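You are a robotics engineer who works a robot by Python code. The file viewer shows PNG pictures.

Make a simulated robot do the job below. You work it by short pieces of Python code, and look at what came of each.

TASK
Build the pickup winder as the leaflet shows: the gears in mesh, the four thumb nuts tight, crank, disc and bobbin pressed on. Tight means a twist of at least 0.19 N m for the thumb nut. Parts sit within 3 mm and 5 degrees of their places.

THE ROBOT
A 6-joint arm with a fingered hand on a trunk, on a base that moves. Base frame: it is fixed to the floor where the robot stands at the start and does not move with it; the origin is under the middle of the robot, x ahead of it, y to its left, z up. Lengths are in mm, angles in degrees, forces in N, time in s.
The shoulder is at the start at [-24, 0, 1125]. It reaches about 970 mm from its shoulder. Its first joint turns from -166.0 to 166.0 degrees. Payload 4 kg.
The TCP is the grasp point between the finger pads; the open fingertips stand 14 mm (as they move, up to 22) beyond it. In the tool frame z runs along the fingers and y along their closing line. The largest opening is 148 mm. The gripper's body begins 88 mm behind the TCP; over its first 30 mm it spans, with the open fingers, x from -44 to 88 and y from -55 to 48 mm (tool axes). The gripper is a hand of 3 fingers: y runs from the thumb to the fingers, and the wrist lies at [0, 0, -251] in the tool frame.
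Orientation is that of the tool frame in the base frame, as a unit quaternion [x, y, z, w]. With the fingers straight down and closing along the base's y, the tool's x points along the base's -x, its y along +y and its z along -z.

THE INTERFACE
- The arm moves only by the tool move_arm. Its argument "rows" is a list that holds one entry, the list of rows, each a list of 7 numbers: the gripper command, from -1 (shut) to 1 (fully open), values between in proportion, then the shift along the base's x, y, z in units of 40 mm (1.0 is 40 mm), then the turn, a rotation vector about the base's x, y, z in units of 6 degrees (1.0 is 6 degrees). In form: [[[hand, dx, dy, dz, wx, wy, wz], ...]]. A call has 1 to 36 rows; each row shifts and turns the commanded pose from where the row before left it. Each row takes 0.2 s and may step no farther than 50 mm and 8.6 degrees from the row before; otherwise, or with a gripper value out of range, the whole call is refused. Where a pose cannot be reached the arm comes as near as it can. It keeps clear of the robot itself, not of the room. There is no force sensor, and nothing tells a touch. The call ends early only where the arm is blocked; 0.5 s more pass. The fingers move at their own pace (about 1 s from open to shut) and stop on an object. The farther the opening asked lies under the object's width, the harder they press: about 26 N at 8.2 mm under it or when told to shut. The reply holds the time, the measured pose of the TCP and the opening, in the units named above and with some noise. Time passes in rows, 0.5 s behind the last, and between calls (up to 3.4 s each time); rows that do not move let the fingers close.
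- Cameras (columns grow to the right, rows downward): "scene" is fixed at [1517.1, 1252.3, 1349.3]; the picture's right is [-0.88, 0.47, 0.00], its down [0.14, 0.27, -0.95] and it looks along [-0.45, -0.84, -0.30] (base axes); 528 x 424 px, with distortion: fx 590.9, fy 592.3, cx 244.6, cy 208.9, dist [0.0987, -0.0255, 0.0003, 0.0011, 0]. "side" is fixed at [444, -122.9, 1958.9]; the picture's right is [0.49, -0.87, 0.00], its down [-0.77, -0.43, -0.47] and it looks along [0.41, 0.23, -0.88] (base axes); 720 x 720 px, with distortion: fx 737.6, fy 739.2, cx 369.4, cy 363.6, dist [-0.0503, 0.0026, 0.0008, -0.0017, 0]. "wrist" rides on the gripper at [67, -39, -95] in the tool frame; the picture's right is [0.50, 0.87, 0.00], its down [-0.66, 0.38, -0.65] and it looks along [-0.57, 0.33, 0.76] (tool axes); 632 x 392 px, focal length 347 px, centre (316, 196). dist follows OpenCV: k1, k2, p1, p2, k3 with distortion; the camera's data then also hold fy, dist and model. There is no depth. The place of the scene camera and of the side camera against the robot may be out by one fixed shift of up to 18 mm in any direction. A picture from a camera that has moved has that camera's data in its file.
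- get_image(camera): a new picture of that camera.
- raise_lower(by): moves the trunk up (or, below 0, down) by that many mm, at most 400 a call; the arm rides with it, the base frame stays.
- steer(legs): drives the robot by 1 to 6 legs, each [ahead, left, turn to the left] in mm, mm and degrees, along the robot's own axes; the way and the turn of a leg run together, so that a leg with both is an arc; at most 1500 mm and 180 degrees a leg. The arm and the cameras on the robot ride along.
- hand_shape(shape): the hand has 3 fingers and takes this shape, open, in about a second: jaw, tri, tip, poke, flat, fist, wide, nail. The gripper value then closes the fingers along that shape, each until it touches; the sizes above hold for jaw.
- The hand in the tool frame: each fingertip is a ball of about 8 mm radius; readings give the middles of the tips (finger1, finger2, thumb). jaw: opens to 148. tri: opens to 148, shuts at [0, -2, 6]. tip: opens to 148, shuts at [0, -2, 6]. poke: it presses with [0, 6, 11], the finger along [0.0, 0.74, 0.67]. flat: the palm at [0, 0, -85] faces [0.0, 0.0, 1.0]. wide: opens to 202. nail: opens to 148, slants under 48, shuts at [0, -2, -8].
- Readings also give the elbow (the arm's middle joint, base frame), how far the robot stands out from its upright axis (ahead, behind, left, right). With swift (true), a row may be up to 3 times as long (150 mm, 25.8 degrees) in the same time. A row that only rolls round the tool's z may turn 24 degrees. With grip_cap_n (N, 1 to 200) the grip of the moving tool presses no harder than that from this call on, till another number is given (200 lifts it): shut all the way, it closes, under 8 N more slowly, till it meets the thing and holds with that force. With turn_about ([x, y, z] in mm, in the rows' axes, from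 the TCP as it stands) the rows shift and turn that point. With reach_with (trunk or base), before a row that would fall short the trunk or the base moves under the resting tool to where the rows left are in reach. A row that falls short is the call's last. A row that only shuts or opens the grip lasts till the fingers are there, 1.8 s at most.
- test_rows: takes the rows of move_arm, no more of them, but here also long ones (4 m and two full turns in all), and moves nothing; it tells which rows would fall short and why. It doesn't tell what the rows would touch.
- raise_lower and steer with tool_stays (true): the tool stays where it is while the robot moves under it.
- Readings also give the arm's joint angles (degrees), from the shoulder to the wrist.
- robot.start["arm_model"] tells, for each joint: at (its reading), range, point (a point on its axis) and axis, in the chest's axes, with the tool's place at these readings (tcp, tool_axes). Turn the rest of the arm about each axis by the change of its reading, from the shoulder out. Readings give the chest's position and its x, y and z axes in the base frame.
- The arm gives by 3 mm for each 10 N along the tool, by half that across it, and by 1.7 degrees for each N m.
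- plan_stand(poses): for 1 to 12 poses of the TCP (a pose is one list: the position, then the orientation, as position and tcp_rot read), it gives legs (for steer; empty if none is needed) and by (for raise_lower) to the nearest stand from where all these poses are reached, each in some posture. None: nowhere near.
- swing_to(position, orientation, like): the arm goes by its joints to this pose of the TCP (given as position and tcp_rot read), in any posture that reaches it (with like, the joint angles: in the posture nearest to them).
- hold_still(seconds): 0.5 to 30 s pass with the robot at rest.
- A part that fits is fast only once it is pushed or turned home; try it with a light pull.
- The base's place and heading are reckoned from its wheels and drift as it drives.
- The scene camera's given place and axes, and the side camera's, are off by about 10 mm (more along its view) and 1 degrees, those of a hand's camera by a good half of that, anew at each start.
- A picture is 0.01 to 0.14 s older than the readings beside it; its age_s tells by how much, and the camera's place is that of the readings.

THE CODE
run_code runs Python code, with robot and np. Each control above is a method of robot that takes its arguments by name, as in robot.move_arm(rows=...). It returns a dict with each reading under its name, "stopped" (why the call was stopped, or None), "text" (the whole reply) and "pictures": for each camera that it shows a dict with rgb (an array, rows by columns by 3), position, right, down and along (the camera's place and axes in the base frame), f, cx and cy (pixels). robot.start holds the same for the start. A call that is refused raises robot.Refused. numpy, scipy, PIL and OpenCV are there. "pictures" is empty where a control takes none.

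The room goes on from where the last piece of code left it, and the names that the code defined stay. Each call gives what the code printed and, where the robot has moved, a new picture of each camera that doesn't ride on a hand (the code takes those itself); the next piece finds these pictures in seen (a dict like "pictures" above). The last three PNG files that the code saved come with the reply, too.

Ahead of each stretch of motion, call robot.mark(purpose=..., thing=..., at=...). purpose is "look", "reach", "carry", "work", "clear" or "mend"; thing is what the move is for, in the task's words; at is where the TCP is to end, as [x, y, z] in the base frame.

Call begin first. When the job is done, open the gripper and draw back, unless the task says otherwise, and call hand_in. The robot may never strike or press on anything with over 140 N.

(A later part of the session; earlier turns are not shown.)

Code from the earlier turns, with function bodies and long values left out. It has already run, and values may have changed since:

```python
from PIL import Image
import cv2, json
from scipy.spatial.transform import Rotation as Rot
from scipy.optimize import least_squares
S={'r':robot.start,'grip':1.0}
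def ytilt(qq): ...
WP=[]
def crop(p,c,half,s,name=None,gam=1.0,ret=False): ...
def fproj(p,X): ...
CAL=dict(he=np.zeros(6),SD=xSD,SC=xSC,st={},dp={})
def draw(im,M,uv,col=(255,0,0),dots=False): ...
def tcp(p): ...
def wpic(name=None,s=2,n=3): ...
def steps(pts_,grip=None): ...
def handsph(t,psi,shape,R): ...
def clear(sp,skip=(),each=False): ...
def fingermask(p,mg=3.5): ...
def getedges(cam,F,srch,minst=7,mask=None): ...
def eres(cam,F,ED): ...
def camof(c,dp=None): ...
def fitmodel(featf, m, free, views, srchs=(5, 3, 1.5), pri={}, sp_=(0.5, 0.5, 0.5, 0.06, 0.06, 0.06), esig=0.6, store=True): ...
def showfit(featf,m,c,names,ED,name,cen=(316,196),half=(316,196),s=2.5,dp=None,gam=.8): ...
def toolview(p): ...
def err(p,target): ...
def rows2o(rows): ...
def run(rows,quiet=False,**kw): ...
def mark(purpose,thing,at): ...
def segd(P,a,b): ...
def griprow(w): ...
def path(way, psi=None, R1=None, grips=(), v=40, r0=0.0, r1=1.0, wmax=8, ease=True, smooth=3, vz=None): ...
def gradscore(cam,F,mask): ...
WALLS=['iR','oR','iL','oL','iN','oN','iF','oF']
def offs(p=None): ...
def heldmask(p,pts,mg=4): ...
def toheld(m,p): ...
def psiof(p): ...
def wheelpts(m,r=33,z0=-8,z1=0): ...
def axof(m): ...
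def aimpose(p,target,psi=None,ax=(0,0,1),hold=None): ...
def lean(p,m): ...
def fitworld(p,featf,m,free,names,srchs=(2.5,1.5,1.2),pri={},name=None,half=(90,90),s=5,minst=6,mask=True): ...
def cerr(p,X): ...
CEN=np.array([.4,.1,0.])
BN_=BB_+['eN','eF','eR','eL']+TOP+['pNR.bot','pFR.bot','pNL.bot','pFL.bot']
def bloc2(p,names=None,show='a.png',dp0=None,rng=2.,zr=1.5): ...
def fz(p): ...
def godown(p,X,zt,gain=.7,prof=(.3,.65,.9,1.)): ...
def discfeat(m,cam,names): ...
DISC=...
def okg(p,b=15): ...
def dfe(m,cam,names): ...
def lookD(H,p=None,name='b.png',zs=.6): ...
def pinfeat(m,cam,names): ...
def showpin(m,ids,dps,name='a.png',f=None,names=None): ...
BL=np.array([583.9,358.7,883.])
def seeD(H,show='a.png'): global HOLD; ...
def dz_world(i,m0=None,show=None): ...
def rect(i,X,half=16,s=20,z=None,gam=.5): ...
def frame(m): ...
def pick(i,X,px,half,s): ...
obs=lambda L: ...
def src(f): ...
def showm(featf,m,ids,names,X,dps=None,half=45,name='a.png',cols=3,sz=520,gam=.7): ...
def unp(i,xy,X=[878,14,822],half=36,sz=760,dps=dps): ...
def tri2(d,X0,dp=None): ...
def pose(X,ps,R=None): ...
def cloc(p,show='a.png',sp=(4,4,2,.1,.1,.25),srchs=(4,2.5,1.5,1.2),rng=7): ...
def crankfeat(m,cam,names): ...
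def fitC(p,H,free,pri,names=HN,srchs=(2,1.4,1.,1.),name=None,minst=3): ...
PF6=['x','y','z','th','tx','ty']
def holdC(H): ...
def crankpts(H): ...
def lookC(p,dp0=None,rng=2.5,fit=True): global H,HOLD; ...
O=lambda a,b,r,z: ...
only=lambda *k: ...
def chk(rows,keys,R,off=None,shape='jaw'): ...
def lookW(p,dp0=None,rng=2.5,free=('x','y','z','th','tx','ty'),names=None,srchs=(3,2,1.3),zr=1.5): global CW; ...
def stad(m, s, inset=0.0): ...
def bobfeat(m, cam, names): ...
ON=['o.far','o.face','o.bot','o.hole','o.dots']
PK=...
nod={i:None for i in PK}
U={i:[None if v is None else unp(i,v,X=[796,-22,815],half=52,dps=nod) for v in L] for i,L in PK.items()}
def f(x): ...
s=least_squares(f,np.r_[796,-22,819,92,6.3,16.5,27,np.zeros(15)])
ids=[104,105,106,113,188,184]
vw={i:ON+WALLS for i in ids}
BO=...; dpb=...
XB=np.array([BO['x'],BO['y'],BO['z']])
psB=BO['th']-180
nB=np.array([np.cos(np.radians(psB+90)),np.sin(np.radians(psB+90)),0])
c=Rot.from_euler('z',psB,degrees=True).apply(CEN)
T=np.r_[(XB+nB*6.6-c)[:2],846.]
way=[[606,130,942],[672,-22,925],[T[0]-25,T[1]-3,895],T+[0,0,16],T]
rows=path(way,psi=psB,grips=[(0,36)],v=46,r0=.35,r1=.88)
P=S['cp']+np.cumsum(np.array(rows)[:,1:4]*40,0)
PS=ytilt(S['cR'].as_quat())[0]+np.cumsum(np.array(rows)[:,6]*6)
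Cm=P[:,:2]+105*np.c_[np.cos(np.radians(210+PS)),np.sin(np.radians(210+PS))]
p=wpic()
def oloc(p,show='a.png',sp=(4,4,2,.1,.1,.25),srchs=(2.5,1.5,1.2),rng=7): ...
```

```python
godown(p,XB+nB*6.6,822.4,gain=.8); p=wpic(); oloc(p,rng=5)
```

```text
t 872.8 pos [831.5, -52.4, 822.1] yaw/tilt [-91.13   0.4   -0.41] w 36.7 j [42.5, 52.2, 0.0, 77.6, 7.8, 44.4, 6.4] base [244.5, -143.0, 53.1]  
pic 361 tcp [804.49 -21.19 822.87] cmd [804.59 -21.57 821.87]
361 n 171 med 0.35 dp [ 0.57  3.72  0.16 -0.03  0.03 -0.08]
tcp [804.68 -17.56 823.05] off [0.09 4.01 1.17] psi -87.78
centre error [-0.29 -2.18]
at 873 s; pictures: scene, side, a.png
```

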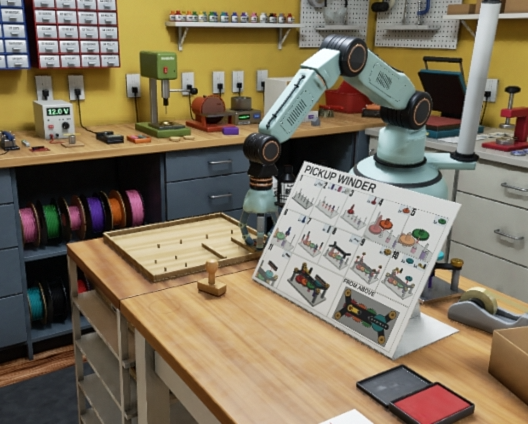

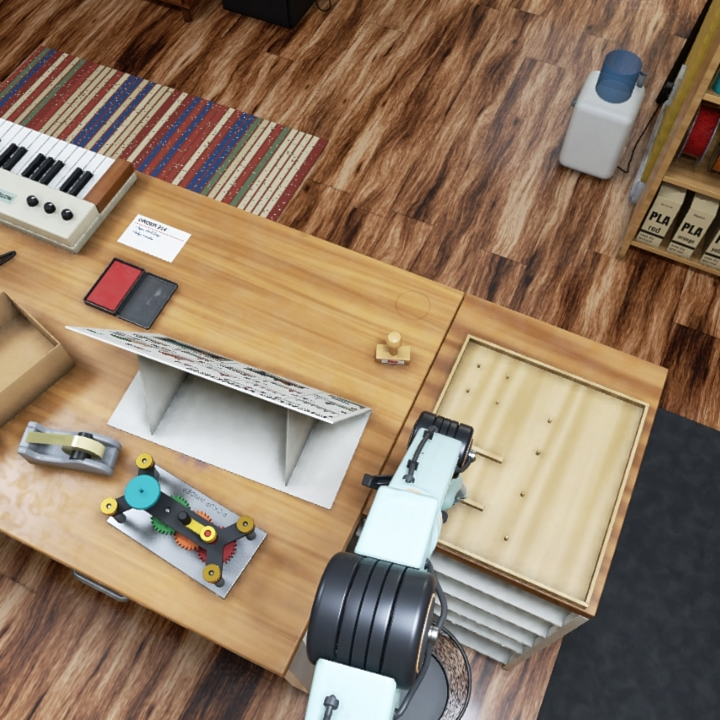

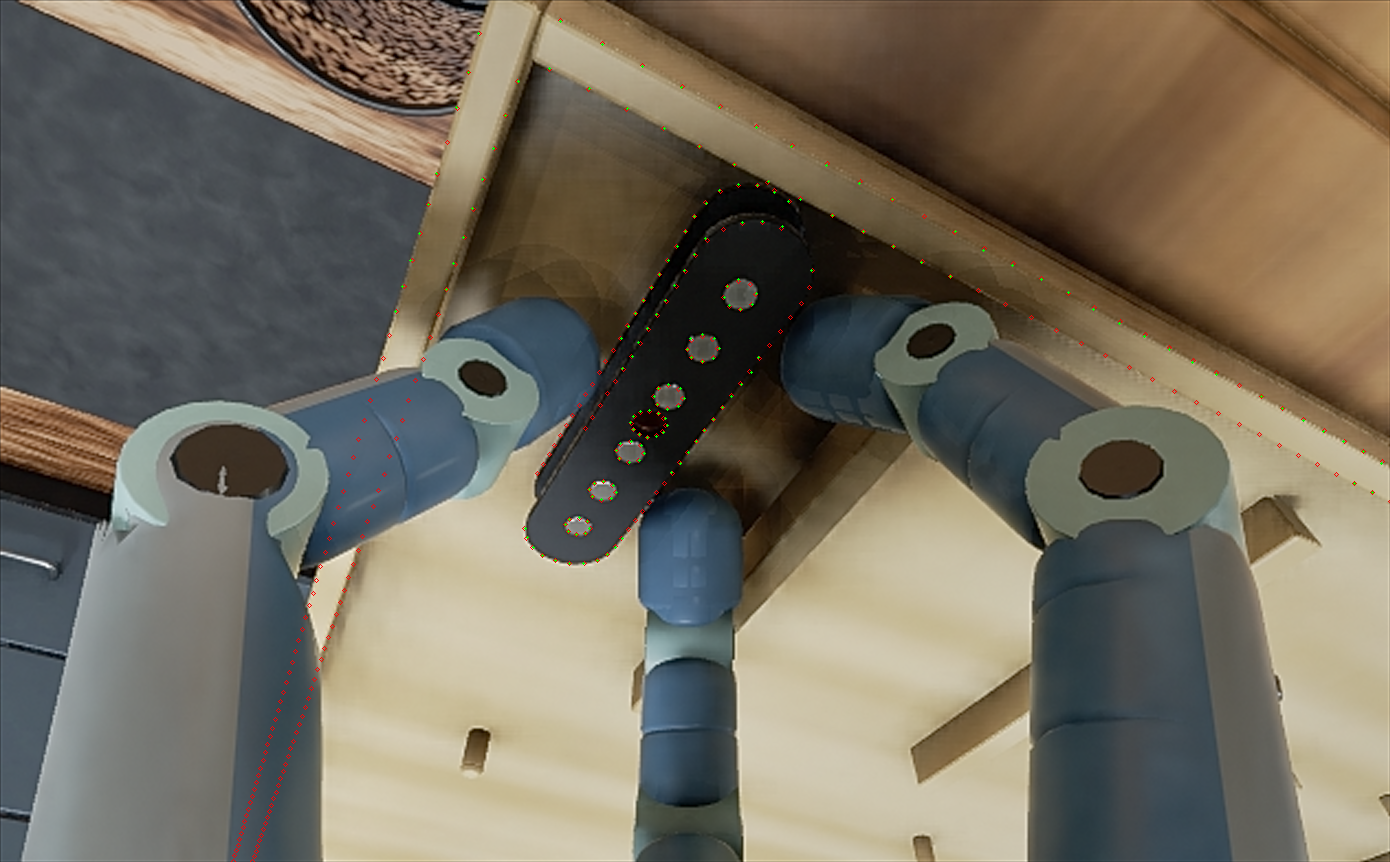

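```python
p0=p
run(steps([S['cp']+[-.15,-1.5,-.7]])+[[S['grip'],0,0,0,0,0,0]]+griprow(22),grip_cap_n=14); p=wpic('a.png'); fz(p); print(p['r']['fingertips'],p['r']['width'])
def fitO(p,H,free=PF6,pri=dict(z=1.5,tx=.06,ty=.06),names=ON,srchs=(2,1.4,1.,1.),name='b.png',minst=3):
    cam=toolview(p); m=dict(H); fingermask(p); mk=p.setdefault('mask0',p['mask'].copy()) if not hasattr(fitO,'x') else None
    for sr in srchs:
        ED=getedges(cam,bobfeat(m,cam,names),sr,minst,FM if 'FM' in globals() else None)
        def f(x):
            mm=dict(m); mm.update(zip(free,x)); e=eres(cam,bobfeat(mm,cam,names),ED)/.3
            return np.r_[np.sign(e)*np.sqrt(np.log1p(e*e))*.5,[(mm[k]-H[k])/pri.get(k,3.) for k in free]]
        m.update(zip(free,least_squares(f,[m[k] for k in free]).x))
    F=bobfeat(m,cam,names); e=eres(cam,F,ED); print('held',{k:round(float(m[k]),3) for k in free},'n',len(e),'med %.2f'%np.median(np.abs(e)))
    if name:
        im,M=crop(p,(306,170),(85,100),5.5,gam=.5,ret=True); im=im.copy()
        for a in np.vstack([fproj(cam,X) for X,_ in F.values()])@M[:,:2].T+M[:,2]: cv2.circle(im,(int(round(a[0])),int(round(a[1]))),2,(255,0,0),-1)
        for n,(ok,E,nn) in ED.items(): draw(im,M,E,(0,255,0),True)
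        Image.fromarray(im).save(name)
    return m
def dotinit(p,H,thr=None):
    # the six bright dots give a first pose
    cam=toolview(p); g=cv2.GaussianBlur(p['f32'].mean(2),(0,0),.7); m=dict(H); us=lambda m:[-m['u3'],-m['u2'],-m['u1'],m['u1'],m['u2'],m['u3']]
    pr=lambda m:fproj(cam,frame(m)[0]+np.array([[u,0,m['zd']] for u in us(m)])@frame(m)[1].T); Q=[]
    for u in pr(m):
        x0,y0=int(u[0])-13,int(u[1])-13; w=g[y0:y0+27,x0:x0+27]; R_=cv2.GaussianBlur(w,(0,0),3)-cv2.GaussianBlur(w,(0,0),7); R_[:4]=R_[-4:]=R_[:,:4]=R_[:,-4:]=-1e9; k=np.unravel_index(R_.argmax(),R_.shape); Q.append([x0+k[1],y0+k[0]])
    def f(x): mm=dict(m); mm.update(zip(('x','y','th'),x)); return (pr(mm)-Q).ravel()
    s=least_squares(f,[m['x'],m['y'],m['th']],loss='cauchy'); m.update(zip(('x','y','th'),s.x)); print('dots',s.x.round(2),np.abs(s.fun).max().round(1)); return m
t,Rt=tcp(p0); up=np.diag([-1.,1,-1])@Rt.T@[0,0,1.]
H0=toheld(dict(BO,key=1),p0); H0.update(th=BO['th']-psiof(p0),tx=-up[0],ty=-up[1]); print({k:round(float(H0[k]),3) for k in PF6})
H0=fitO(p0,H0,name=None)
H=fitO(p,dotinit(p,dict(H0,x=H0['x']+1.8,z=H0['z']+.7)))
```

```text
t 874.4 pos [832.2, -54.8, 821.1] yaw/tilt [-91.13   0.4   -0.41] w 24.4 j [42.7, 52.2, 0.0, 77.7, 7.9, 44.2, 6.1] base [244.5, -143.0, 53.1]  
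pic 362 tcp [805.15 -23.01 822.32] cmd [804.44 -23.07 821.17]
finger az [45.0, 131.5, -91.2] R [13.2, 11.5, 18.5] lag by reading 0.33
[[9.3, 9.3, 1.6], [-7.6, 8.6, 1.1], [-0.4, -18.5, 5.4]] 24.4
{'x': 2.578, 'y': -6.895, 'z': -4.24, 'th': 179.836, 'tx': 0.007, 'ty': -0.006}
held {'x': 2.068, 'y': -7.112, 'z': -3.665, 'th': 179.965, 'tx': 0.002, 'ty': 0.012} n 131 med 0.18
dots [  0.84  -5.18 181.23] 0.5
held {'x': -0.209, 'y': -5.149, 'z': -1.683, 'th': 180.541, 'tx': 0.002, 'ty': 0.057} n 128 med 0.19
at 874 s; pictures: scene, side, a.png, b.png
```

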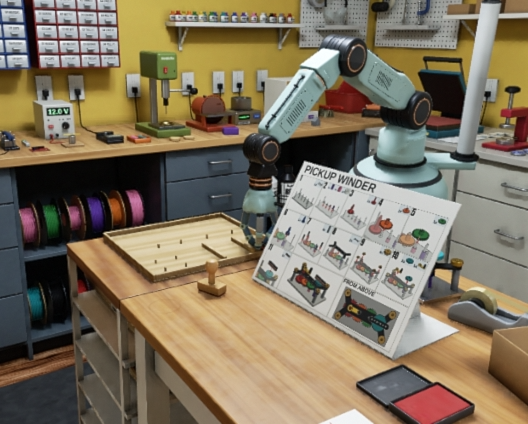

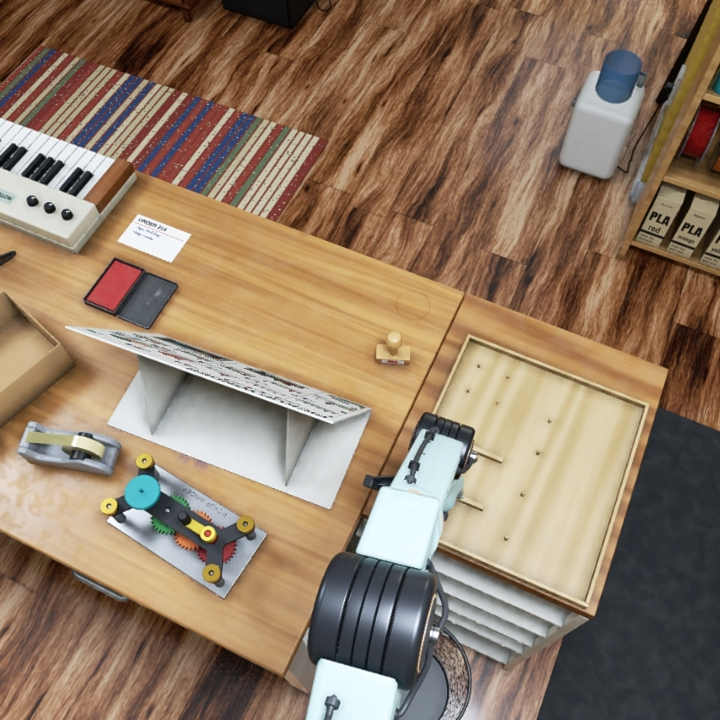

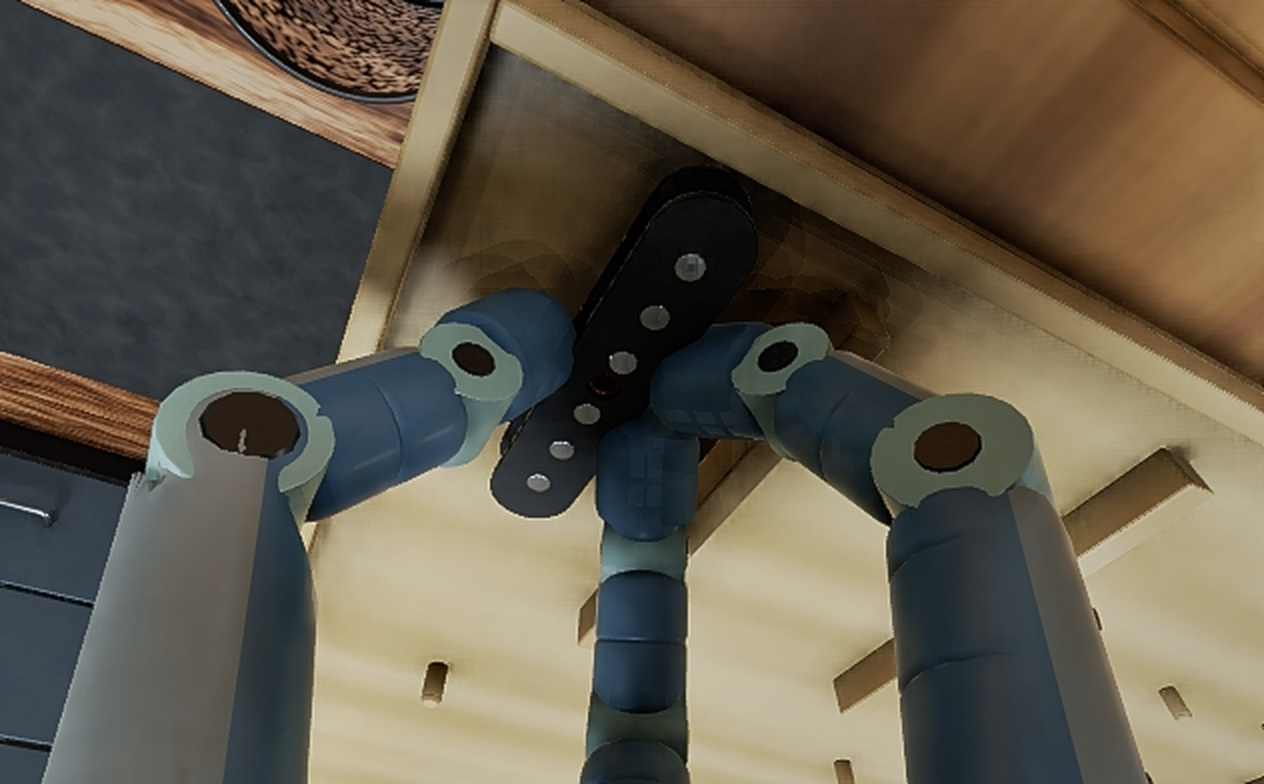

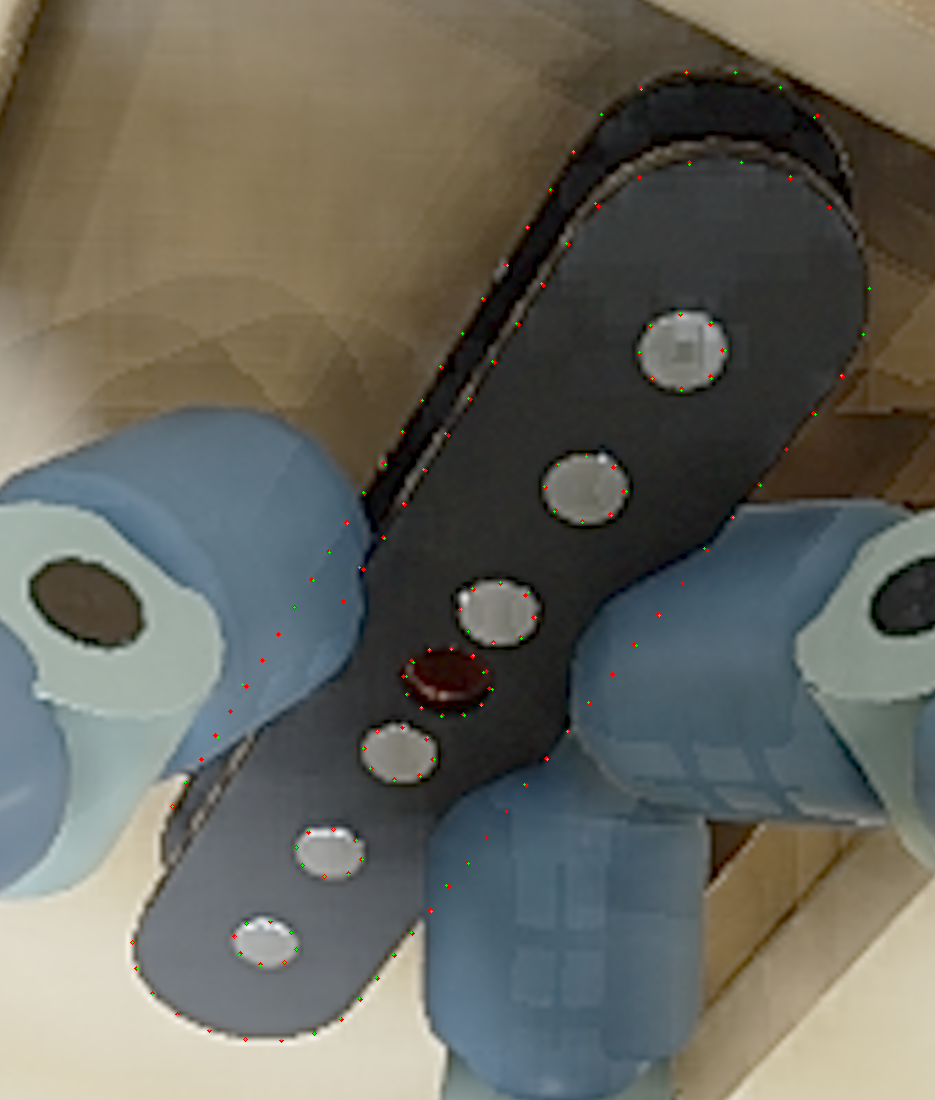

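```python
FM=fingermask(p).copy(); H=fitO(p,H,name=None)
mark('carry','bobbin',[BL[0]+5,BL[1],908])
c=S['cp'].copy(); run(path([c+[0,0,12],c+[-2,0,36]],v=14)); p=wpic('a.png'); fz(p); print(p['r']['fingertips'],p['r']['width'])
FM=fingermask(p).copy(); H=fitO(p,dotinit(p,H))
```

```text
held {'x': -0.26, 'y': -5.211, 'z': -1.633, 'th': 180.6, 'tx': 0.002, 'ty': 0.063} n 66 med 0.14
t 875.7 pos [829.8, -54.8, 859.2] yaw/tilt [-91.13   0.4   -0.41] w 23.3 j [43.0, 48.4, 0.0, 78.7, 7.5, 47.1, 6.4] base [244.5, -143.0, 53.1]  
pic 363 tcp [803.36 -23.6  858.81] cmd [802.44 -23.07 857.17]
finger az [39.8, 131.7, -90.0] R [13.3, 12.3, 19.7] lag by reading 0.33
[[10.2, 8.5, 1.6], [-8.2, 9.2, 2.6], [0.0, -19.7, 5.5]] 23.3
dots [ -1.19  -5.91 180.67] 1.1
held {'x': -0.923, 'y': -5.767, 'z': -1.698, 'th': 180.856, 'tx': -0.016, 'ty': 0.1} n 68 med 0.19
at 876 s; pictures: scene, side, a.png, b.png
```

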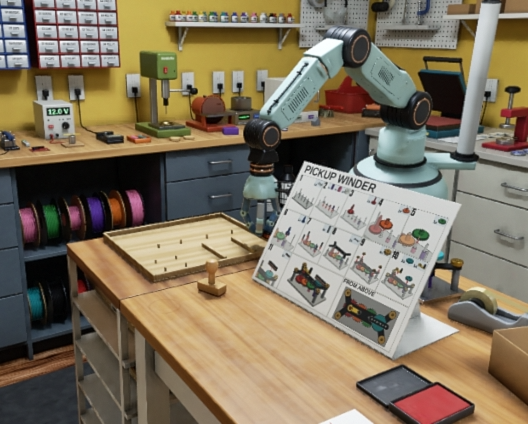

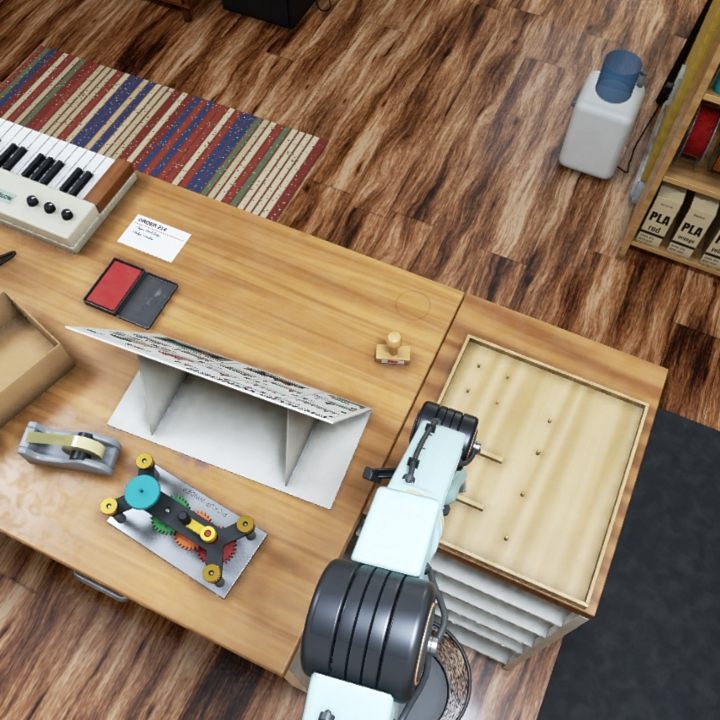

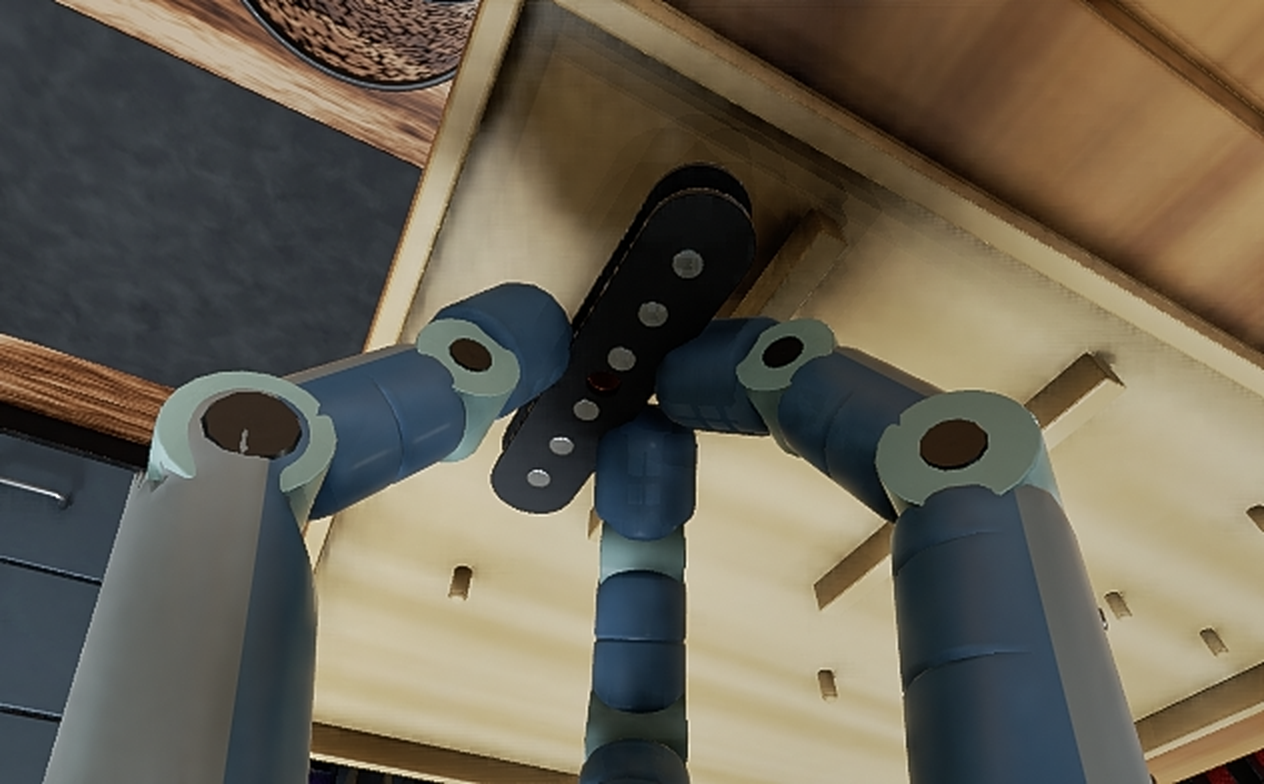

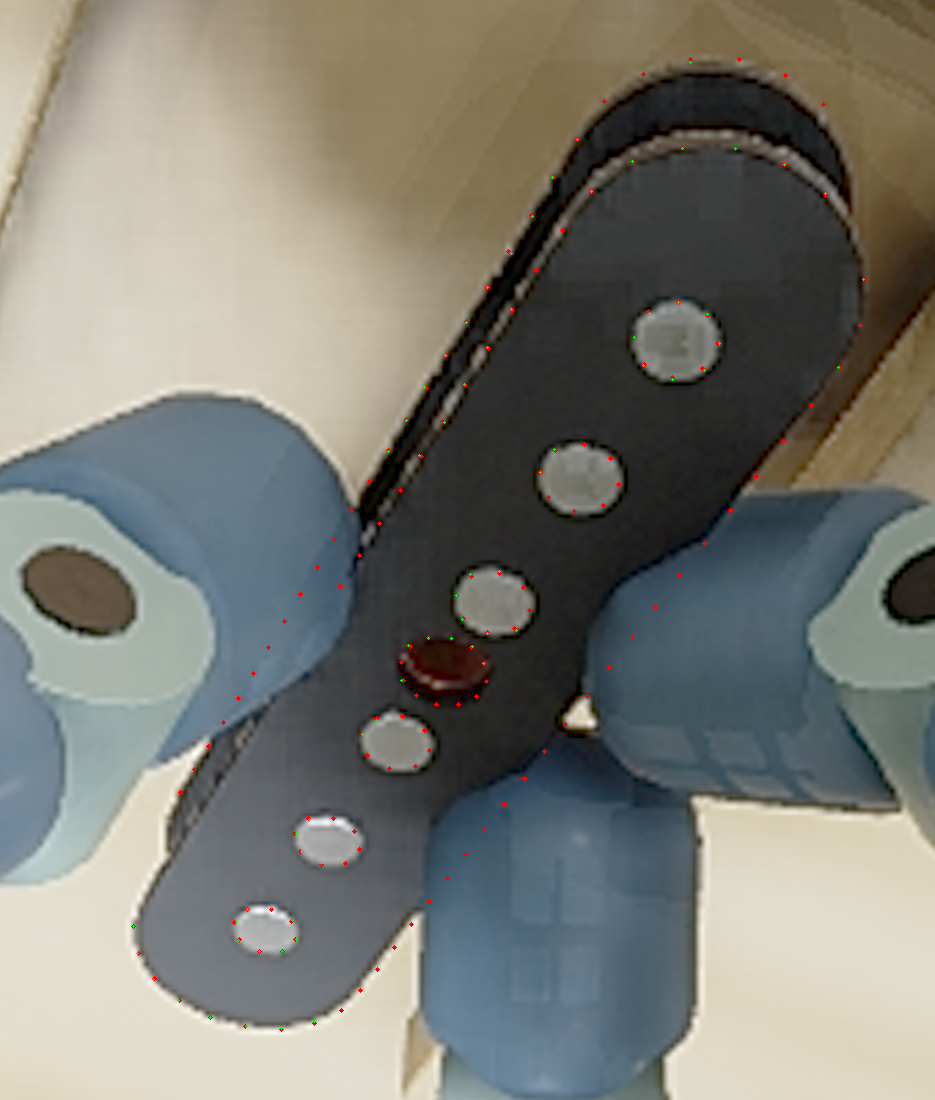

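```python
FM=np.zeros((392,632),np.uint8)
for poly in ([(0,470),(170,385),(290,400),(365,510),(360,640),(260,720),(160,780),(0,900)],[(935,490),(730,490),(700,535),(600,580),(575,680),(600,760),(700,820),(935,830)],[(410,800),(530,720),(700,740),(710,1100),(410,1100)]):
    cv2.fillPoly(FM,[np.round(np.array(poly)/5.5+[221,70]).astype(np.int32)],1)
FM=cv2.dilate(FM,np.ones((3,3),np.uint8))>0
print('before closing'); Hc=fitO(p0,H0,name=None)
Hb=fitO(WP[362],dict(H,x=-.26,y=-5.2,ty=.06,tx=0),name=None)
H=fitO(p,H,pri=dict(z=2,tx=.1,ty=.1))
def holdO(H): c,R=frame(H); return c-R[:,2]*H['H']
HOLD=holdO(H); print(HOLD)
DP=np.array([BL[0],BL[1],900.9])
ps=-91.5-(H['th']-180); Tc,R1=aimpose(p,DP+[0,0,8],psi=ps,ax=axof(H)); print(Tc,ytilt(R1.as_quat()))
way=[[770,-26,895],[672,-24,935],[612,130,952],[600,280,956],Tc+[1,-12,22],Tc+[0,0,8],Tc]
rows=path(way,R1=R1,v=36,r0=.3,r1=.9); P=S['cp']+np.cumsum(np.array(rows)[:,1:4]*40,0); PS=ytilt(S['cR'].as_quat())[0]+np.cumsum(np.array(rows)[:,6]*6)
Cm=P[:,:2]+105*np.c_[np.cos(np.radians(210+PS)),np.sin(np.radians(210+PS))]
print(len(rows),'leaflet %.0f camera-leaflet %.0f'%(segd(P[:,:2],(765.6,120.5),(705.6,531.3)).min(),min(segd(Cm,(765.6,120.5),(705.6,531.3)).min(),segd(Cm,(765.6,120.5),(900,140)).min()))); print(np.c_[P,PS,Cm].round(0))
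print(robot.test_rows(rows=[rows2o(rows)])['text'][:80])
```

```text
before closing
held {'x': 1.914, 'y': -7.19, 'z': -3.443, 'th': 180.014, 'tx': -0.001, 'ty': 0.014} n 107 med 0.17
held {'x': -0.246, 'y': -5.177, 'z': -1.626, 'th': 180.551, 'tx': 0.001, 'ty': 0.058} n 108 med 0.17
held {'x': -0.867, 'y': -5.736, 'z': -1.783, 'th': 180.829, 'tx': -0.015, 'ty': 0.097} n 103 med 0.22
[ -1.06  -4.49 -14.57]
[588.82 358.14 921.35] [-92.55  -1.02   5.99]
21 leaflet 140 camera-leaflet 61
[[796. -24. 865. -88. 740.  65.]
 [786. -25. 876. -88. 730.  64.]
 [771. -25. 889. -88. 716.  64.]
 [752. -25. 901. -88. 696.  64.]
 [728. -25. 912. -88. 672.  64.]
 [701. -21. 923. -88. 646.  68.]
 [677.  -5. 932. -88. 621.  84.]
 [657.  21. 939. -88. 602. 110.]
 [643.  51. 943. -89. 588. 141.]
 [631.  84. 947. -89. 577. 174.]
 [621. 118. 950. -90. 568. 208.]
 [613. 152. 952. -90. 561. 243.]
 [608. 186. 953. -91. 557. 277.]
 [605. 218. 954. -91. 554. 310.]
 [602. 250. 954. -92. 552. 342.]
 [599. 278. 954. -92. 550. 371.]
 [596. 304. 951. -92. 547. 397.]
 [593. 327. 947. -93. 544. 420.]
 [590. 345. 941. -93. 542. 438.]
 [589. 356. 931. -93. 541. 449.]
 [589. 358. 921. -93. 540. 451.]]
every row is in reach
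fingertips at the last pose, as now bent (base frame): [[6
at 876 s; pictures: scene, side, b.png
```

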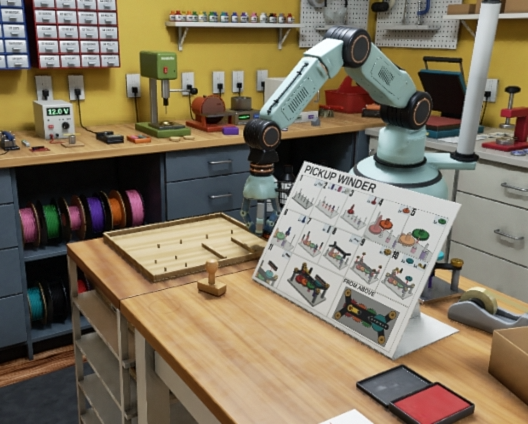

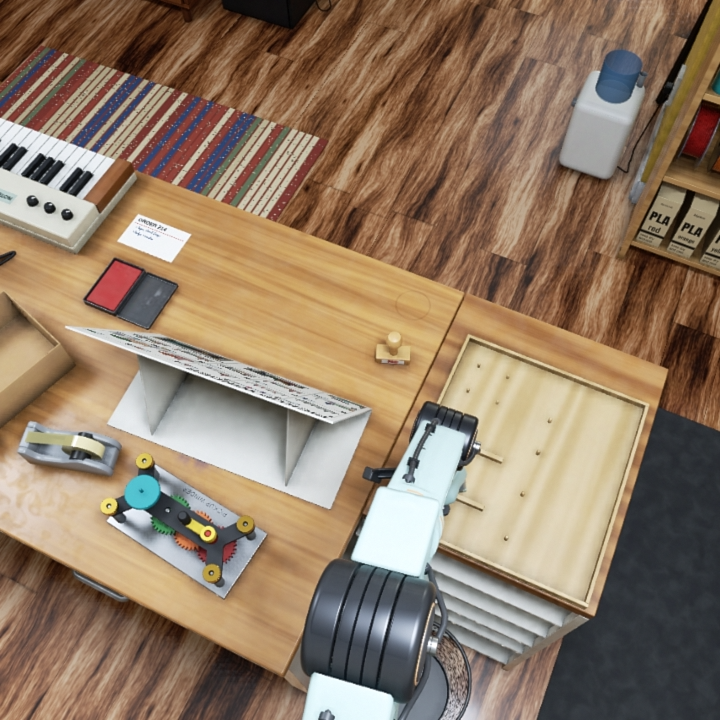

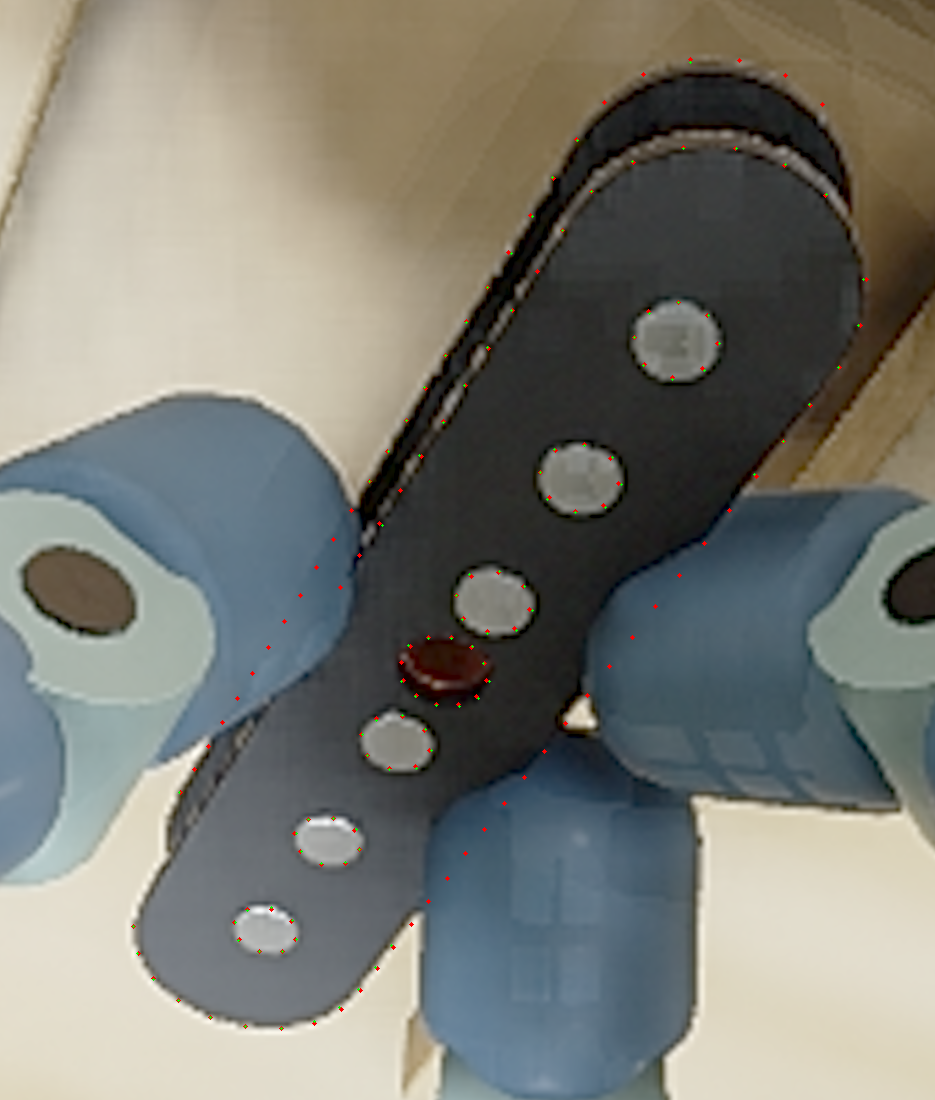

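```python
def unb(H): return dict(H,tx=H['tx']+.005,ty=H['ty']-.016)
HOLD=holdO(unb(H)); Tc,R1=aimpose(p,DP+[0,0,8],psi=ps,ax=axof(unb(H))); Tc[2]+=1
way=[[770,-26,895],[672,-24,935],[612,130,952],[600,280,956],Tc+[1,-12,22],Tc+[0,0,8],Tc]
mark('carry','bobbin',Tc-[0,0,14]); run(path(way,R1=R1,v=34,r0=.3,r1=.9)); p=wpic('a.png'); fz(p); print(p['r']['fingertips'],p['r']['width'])
H=fitO(p,dotinit(p,H),pri=dict(z=2,tx=.1,ty=.1))
```

```text
t 880.5 pos [638.6, 337.9, 923.7] yaw/tilt [-95.92  -0.26   4.39] w 23.0 j [3.3, 49.3, 0.0, 60.5, 4.1, 65.7, 53.8] base [244.5, -143.0, 53.1]  
pic 364 tcp [588.21 357.54 923.57] cmd [588.8  358.14 922.43]
finger az [37.5, 139.7, -90.0] R [15.1, 14.7, 19.7] lag by reading 0.15
[[12.0, 9.2, 3.2], [-11.2, 9.5, 3.9], [0.0, -19.7, 5.5]] 23.0
dots [ -1.18  -5.25 180.28] 2.7
held {'x': -0.148, 'y': -4.681, 'z': -3.099, 'th': 179.794, 'tx': 0.023, 'ty': 0.044} n 109 med 0.22
at 881 s; pictures: scene, side, a.png, b.png
```

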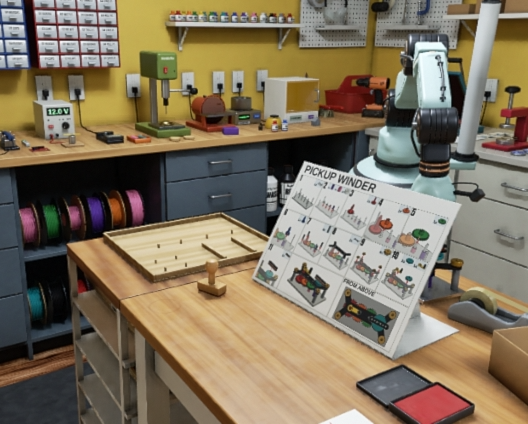

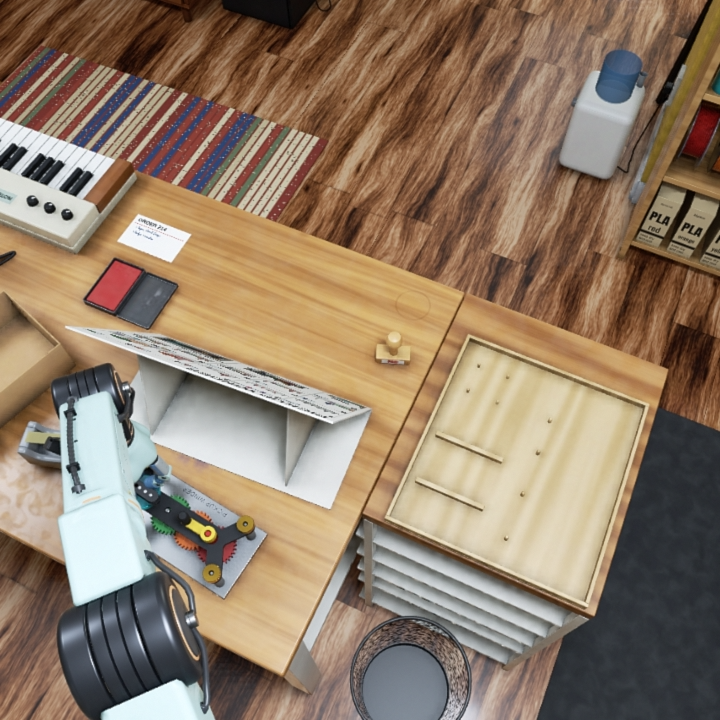

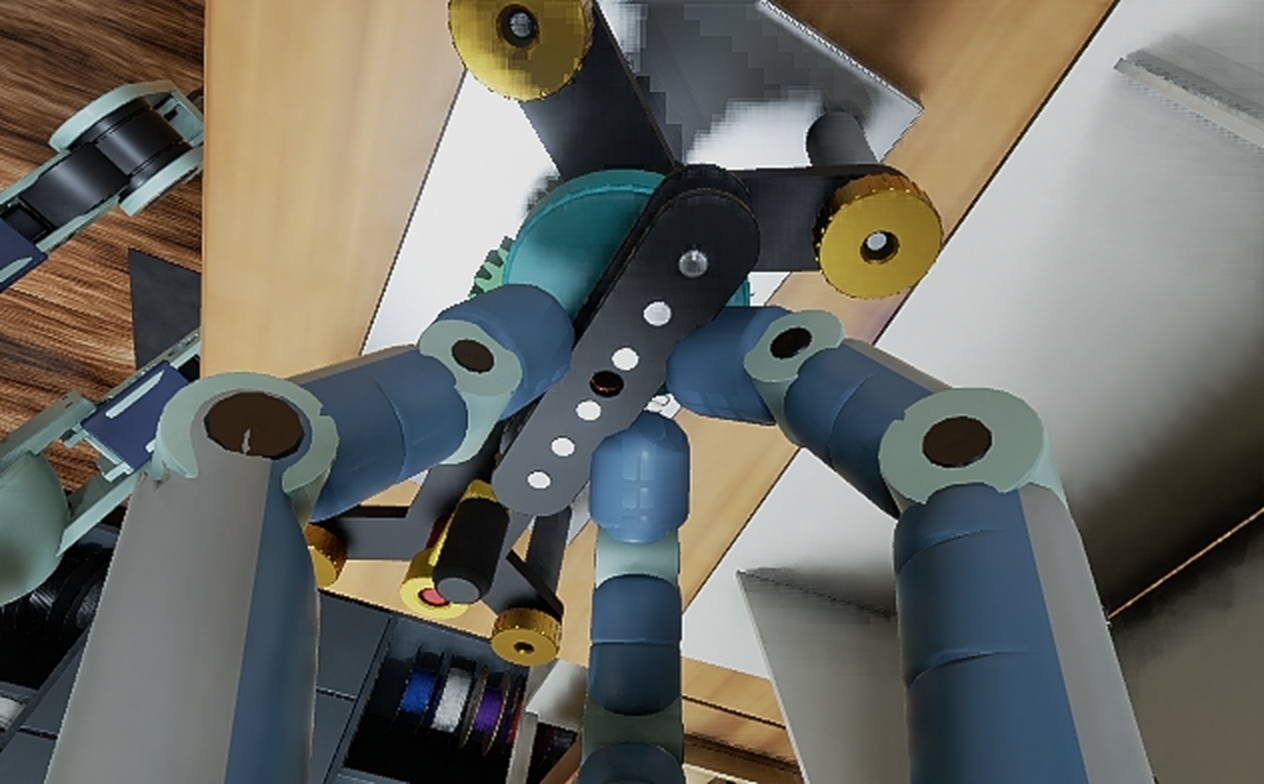

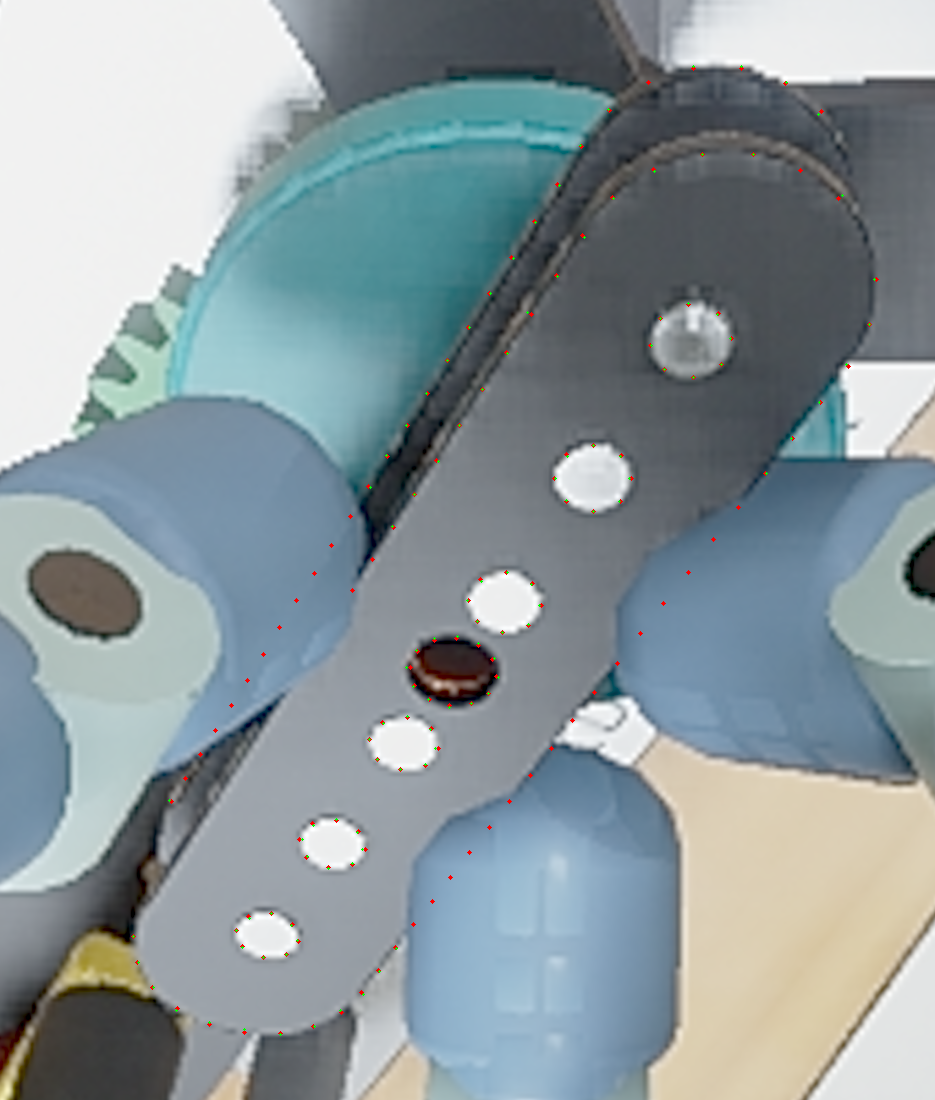

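```python
def unb(H): return dict(H,tx=H['tx']+.003,ty=H['ty']-.008)
def bobpts(H,e=.3):
    c,R=frame(H); P,N=stad(H,np.arange(48)/48.,-e); return c+np.vstack([np.c_[P,np.full(48,z)] for z in(0,-H['H'])])@R.T
FM=np.zeros((392,632),np.uint8)
for poly in ([(0,470),(170,385),(290,400),(372,510),(365,640),(260,720),(160,780),(0,900)],[(935,450),(760,455),(735,505),(640,545),(605,620),(620,710),(700,770),(935,800)],[(400,860),(440,805),(530,735),(690,740),(710,1100),(400,1100)]):
    cv2.fillPoly(FM,[np.round(np.array(poly)/5.5+[221,70]).astype(np.int32)],1)
FM=cv2.dilate(FM,np.ones((3,3),np.uint8))>0
DW=dict(DISC,x=BL[0],y=BL[1],z=891.8,tx=0.,ty=0.)
BNo=[n for n in BN_ if not n.startswith('red.')]
def lookO(p,dp0=None,rng=2.5,zr=1.5):
    global H,HOLD,Dm
    H=fitO(p,H,pri=dict(z=2,tx=.1,ty=.1),name=None); HOLD=holdO(unb(H))
    heldmask(p,bobpts(H),mg=2); m1=p['mask'].copy()
    u=fproj(camof(p['id'],CAL['dp'].get(p['id']-1,np.zeros(6)) if dp0 is None else np.array(dp0,float)),wheelpts(DW,28.5,-8,1)); m=np.zeros((392,632),np.uint8); cv2.fillConvexPoly(m,cv2.convexHull(u.astype(np.int32)),1); p['mask']=m1|(m>0)
    bloc2(p,names=BNo,dp0=dp0,rng=rng,zr=zr,show='a.png'); p['mask']=m1
    Dm=fitworld(p,discfeat,DW,['x','y','z'],['d.far','d.band'],pri=dict(x=.6,y=.6,z=.15),srchs=(2.5,1.5,1.2),minst=4)
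    err(p,DP); print('off',offs(p),'lean',lean(p,unb(H)),'bobbin az %.1f'%(psiof(p)+H['th']),p['r']['fingertips'])
    im,M=crop(p,(306,160),(85,90),5.5,gam=.6,ret=True); im=im.copy()
    for F,cam,col in((bobfeat(H,toolview(p),ON),toolview(p),(255,0,0)),(discfeat(Dm,camof(p['id']),['d.far','d.band','d.face']),camof(p['id']),(255,255,0))):
        for a in np.vstack([fproj(cam,X) for X,_ in F.values()])@M[:,:2].T+M[:,2]: cv2.circle(im,(int(round(a[0])),int(round(a[1]))),2,col,-1)
    Image.fromarray(im).save('b.png')
lookO(p,dp0=np.zeros(6),rng=4)
for i in (340,342): print(i,end=' '); fitworld(WP[i],discfeat,DW,['x','y','z'],['d.far','d.band','d.pside','d.ptop'],pri=dict(x=.6,y=.6,z=.15),srchs=(2.5,1.5,1.2),minst=4,mask=False)
```

```text
held {'x': -0.074, 'y': -4.653, 'z': -3.207, 'th': 179.786, 'tx': 0.024, 'ty': 0.043} n 108 med 0.20
364 n 191 med 0.20 dp [ 0.12 -0.37  0.37  0.24  0.1  -0.06]
fit {'x': 583.84, 'y': 358.16, 'z': 891.82} n 10 med 0.14
tcp [588.08 357.55 923.57] to go [ 1.3   1.32 -7.01]
off [-0.72 -0.58  1.13] lean [2.63 1.91] bobbin az 87.4 [[12.0, 9.2, 3.2], [-11.2, 9.5, 3.9], [0.0, -19.7, 5.5]]
340 fit {'x': 583.69, 'y': 358.49, 'z': 891.92} n 76 med 0.13
342 fit {'x': 583.78, 'y': 358.35, 'z': 891.83} n 74 med 0.13
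at 881 s; pictures: a.png, b.png
```

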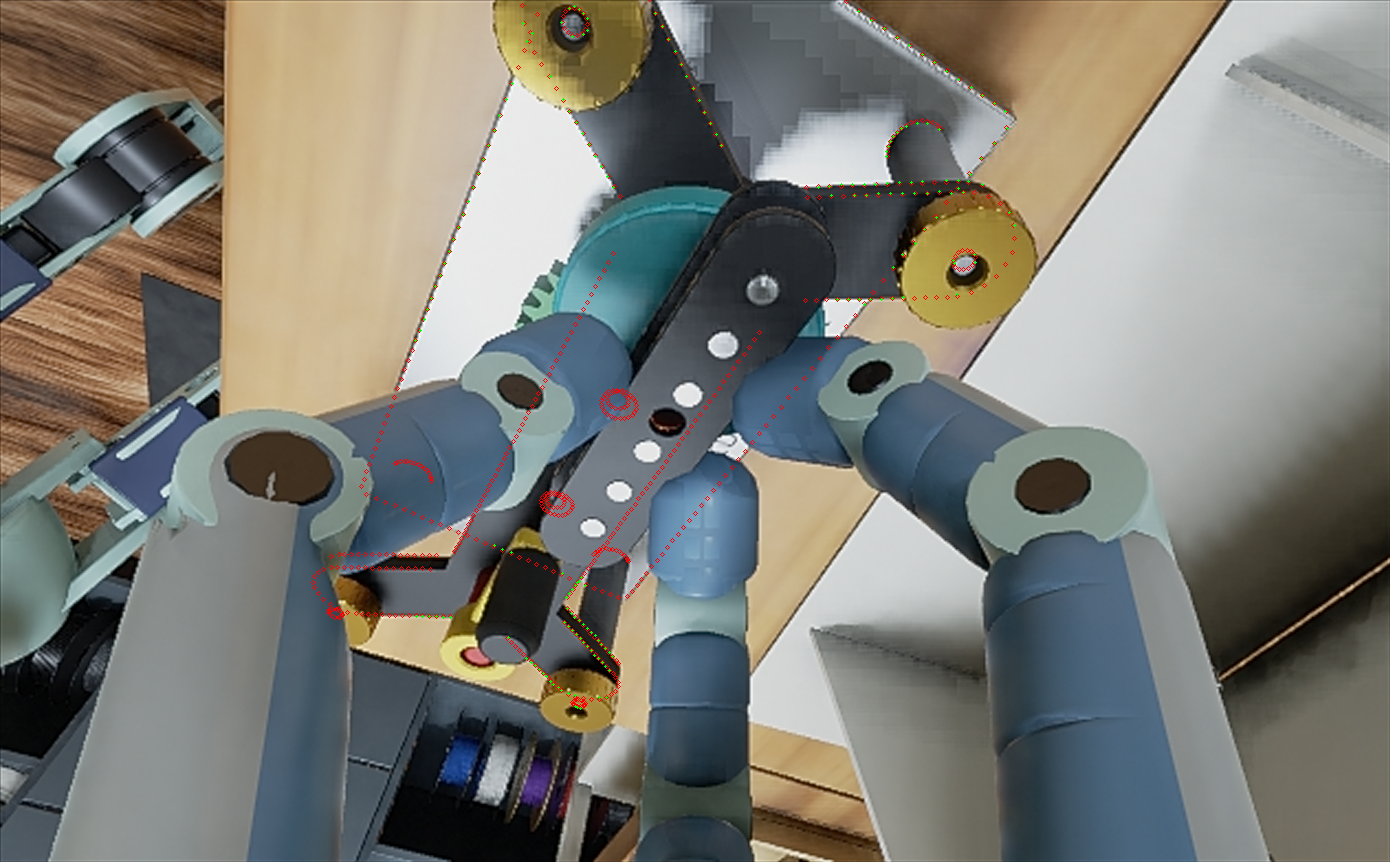

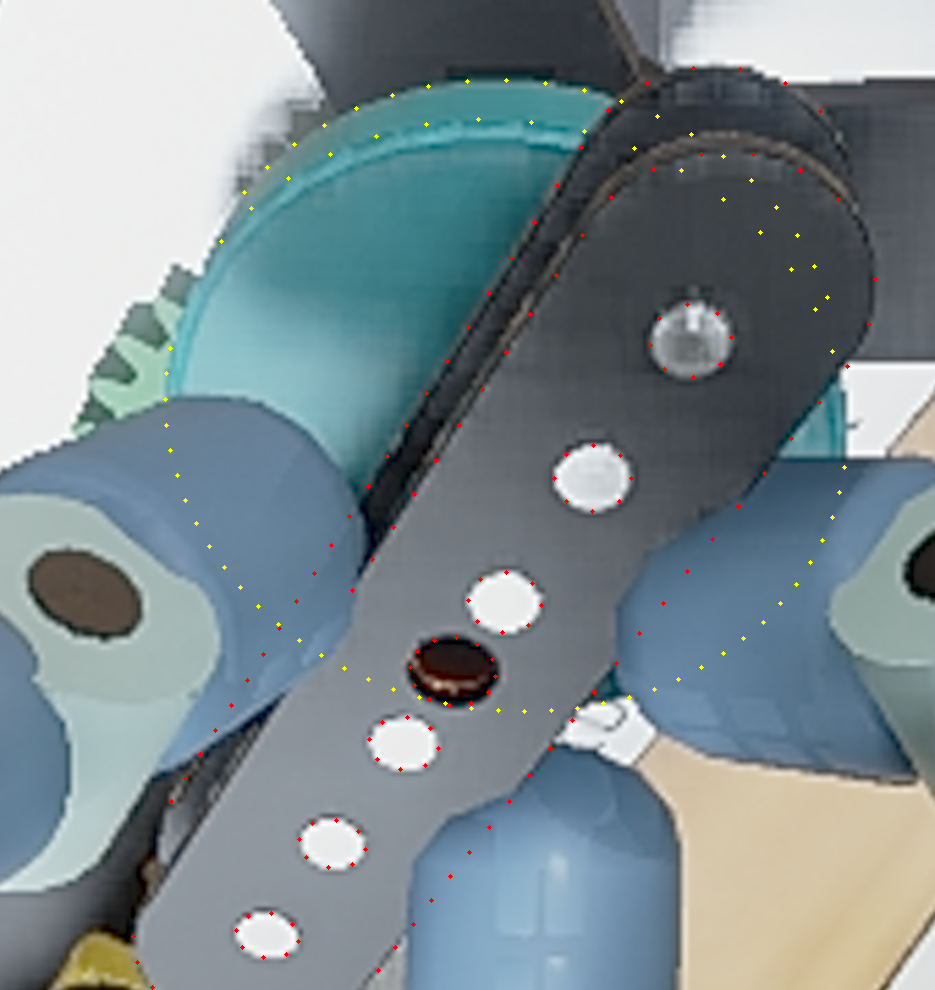

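```python
DP=np.array([583.8,358.35,900.9]); DW.update(x=DP[0],y=DP[1])
Tc,R1=aimpose(p,DP+[0,0,2.8],psi=88.5-H['th'],ax=axof(unb(H))); d=Tc-S['cp']; print(d,ytilt(R1.as_quat()))
rows=path([Tc],R1=R1,v=3,wmax=1.5); print(len(rows)); run(rows); p=wpic(); lookO(p)
```

```text
[ 0.48  0.53 -3.98] [-91.42   1.09   2.47]
4
t 881.8 pos [640.0, 340.3, 918.6] yaw/tilt [-95.19   1.39   2.05] w 22.3 j [2.9, 47.8, 0.0, 64.4, 3.2, 60.5, 53.5] base [244.5, -143.0, 53.1]  
pic 365 tcp [589.06 359.5  918.32] cmd [589.28 358.67 918.46]
held {'x': -0.162, 'y': -4.544, 'z': -3.65, 'th': 180.194, 'tx': 0.012, 'ty': 0.045} n 108 med 0.19
365 n 182 med 0.18 dp [ 0.24  0.35  0.75  0.17  0.02 -0.04]
fit {'x': 583.65, 'y': 358.4, 'z': 891.77} n 11 med 0.03
tcp [589.18 360.14 918.83] to go [-0.7  -2.26 -1.61]
off [-0.1   1.47  0.37] lean [ 0.03 -0.46] bobbin az 88.6 [[14.3, 10.3, 5.2], [-12.4, 8.7, 5.3], [0.0, -19.7, 5.5]]
at 882 s; pictures: scene, side, a.png, b.png
```

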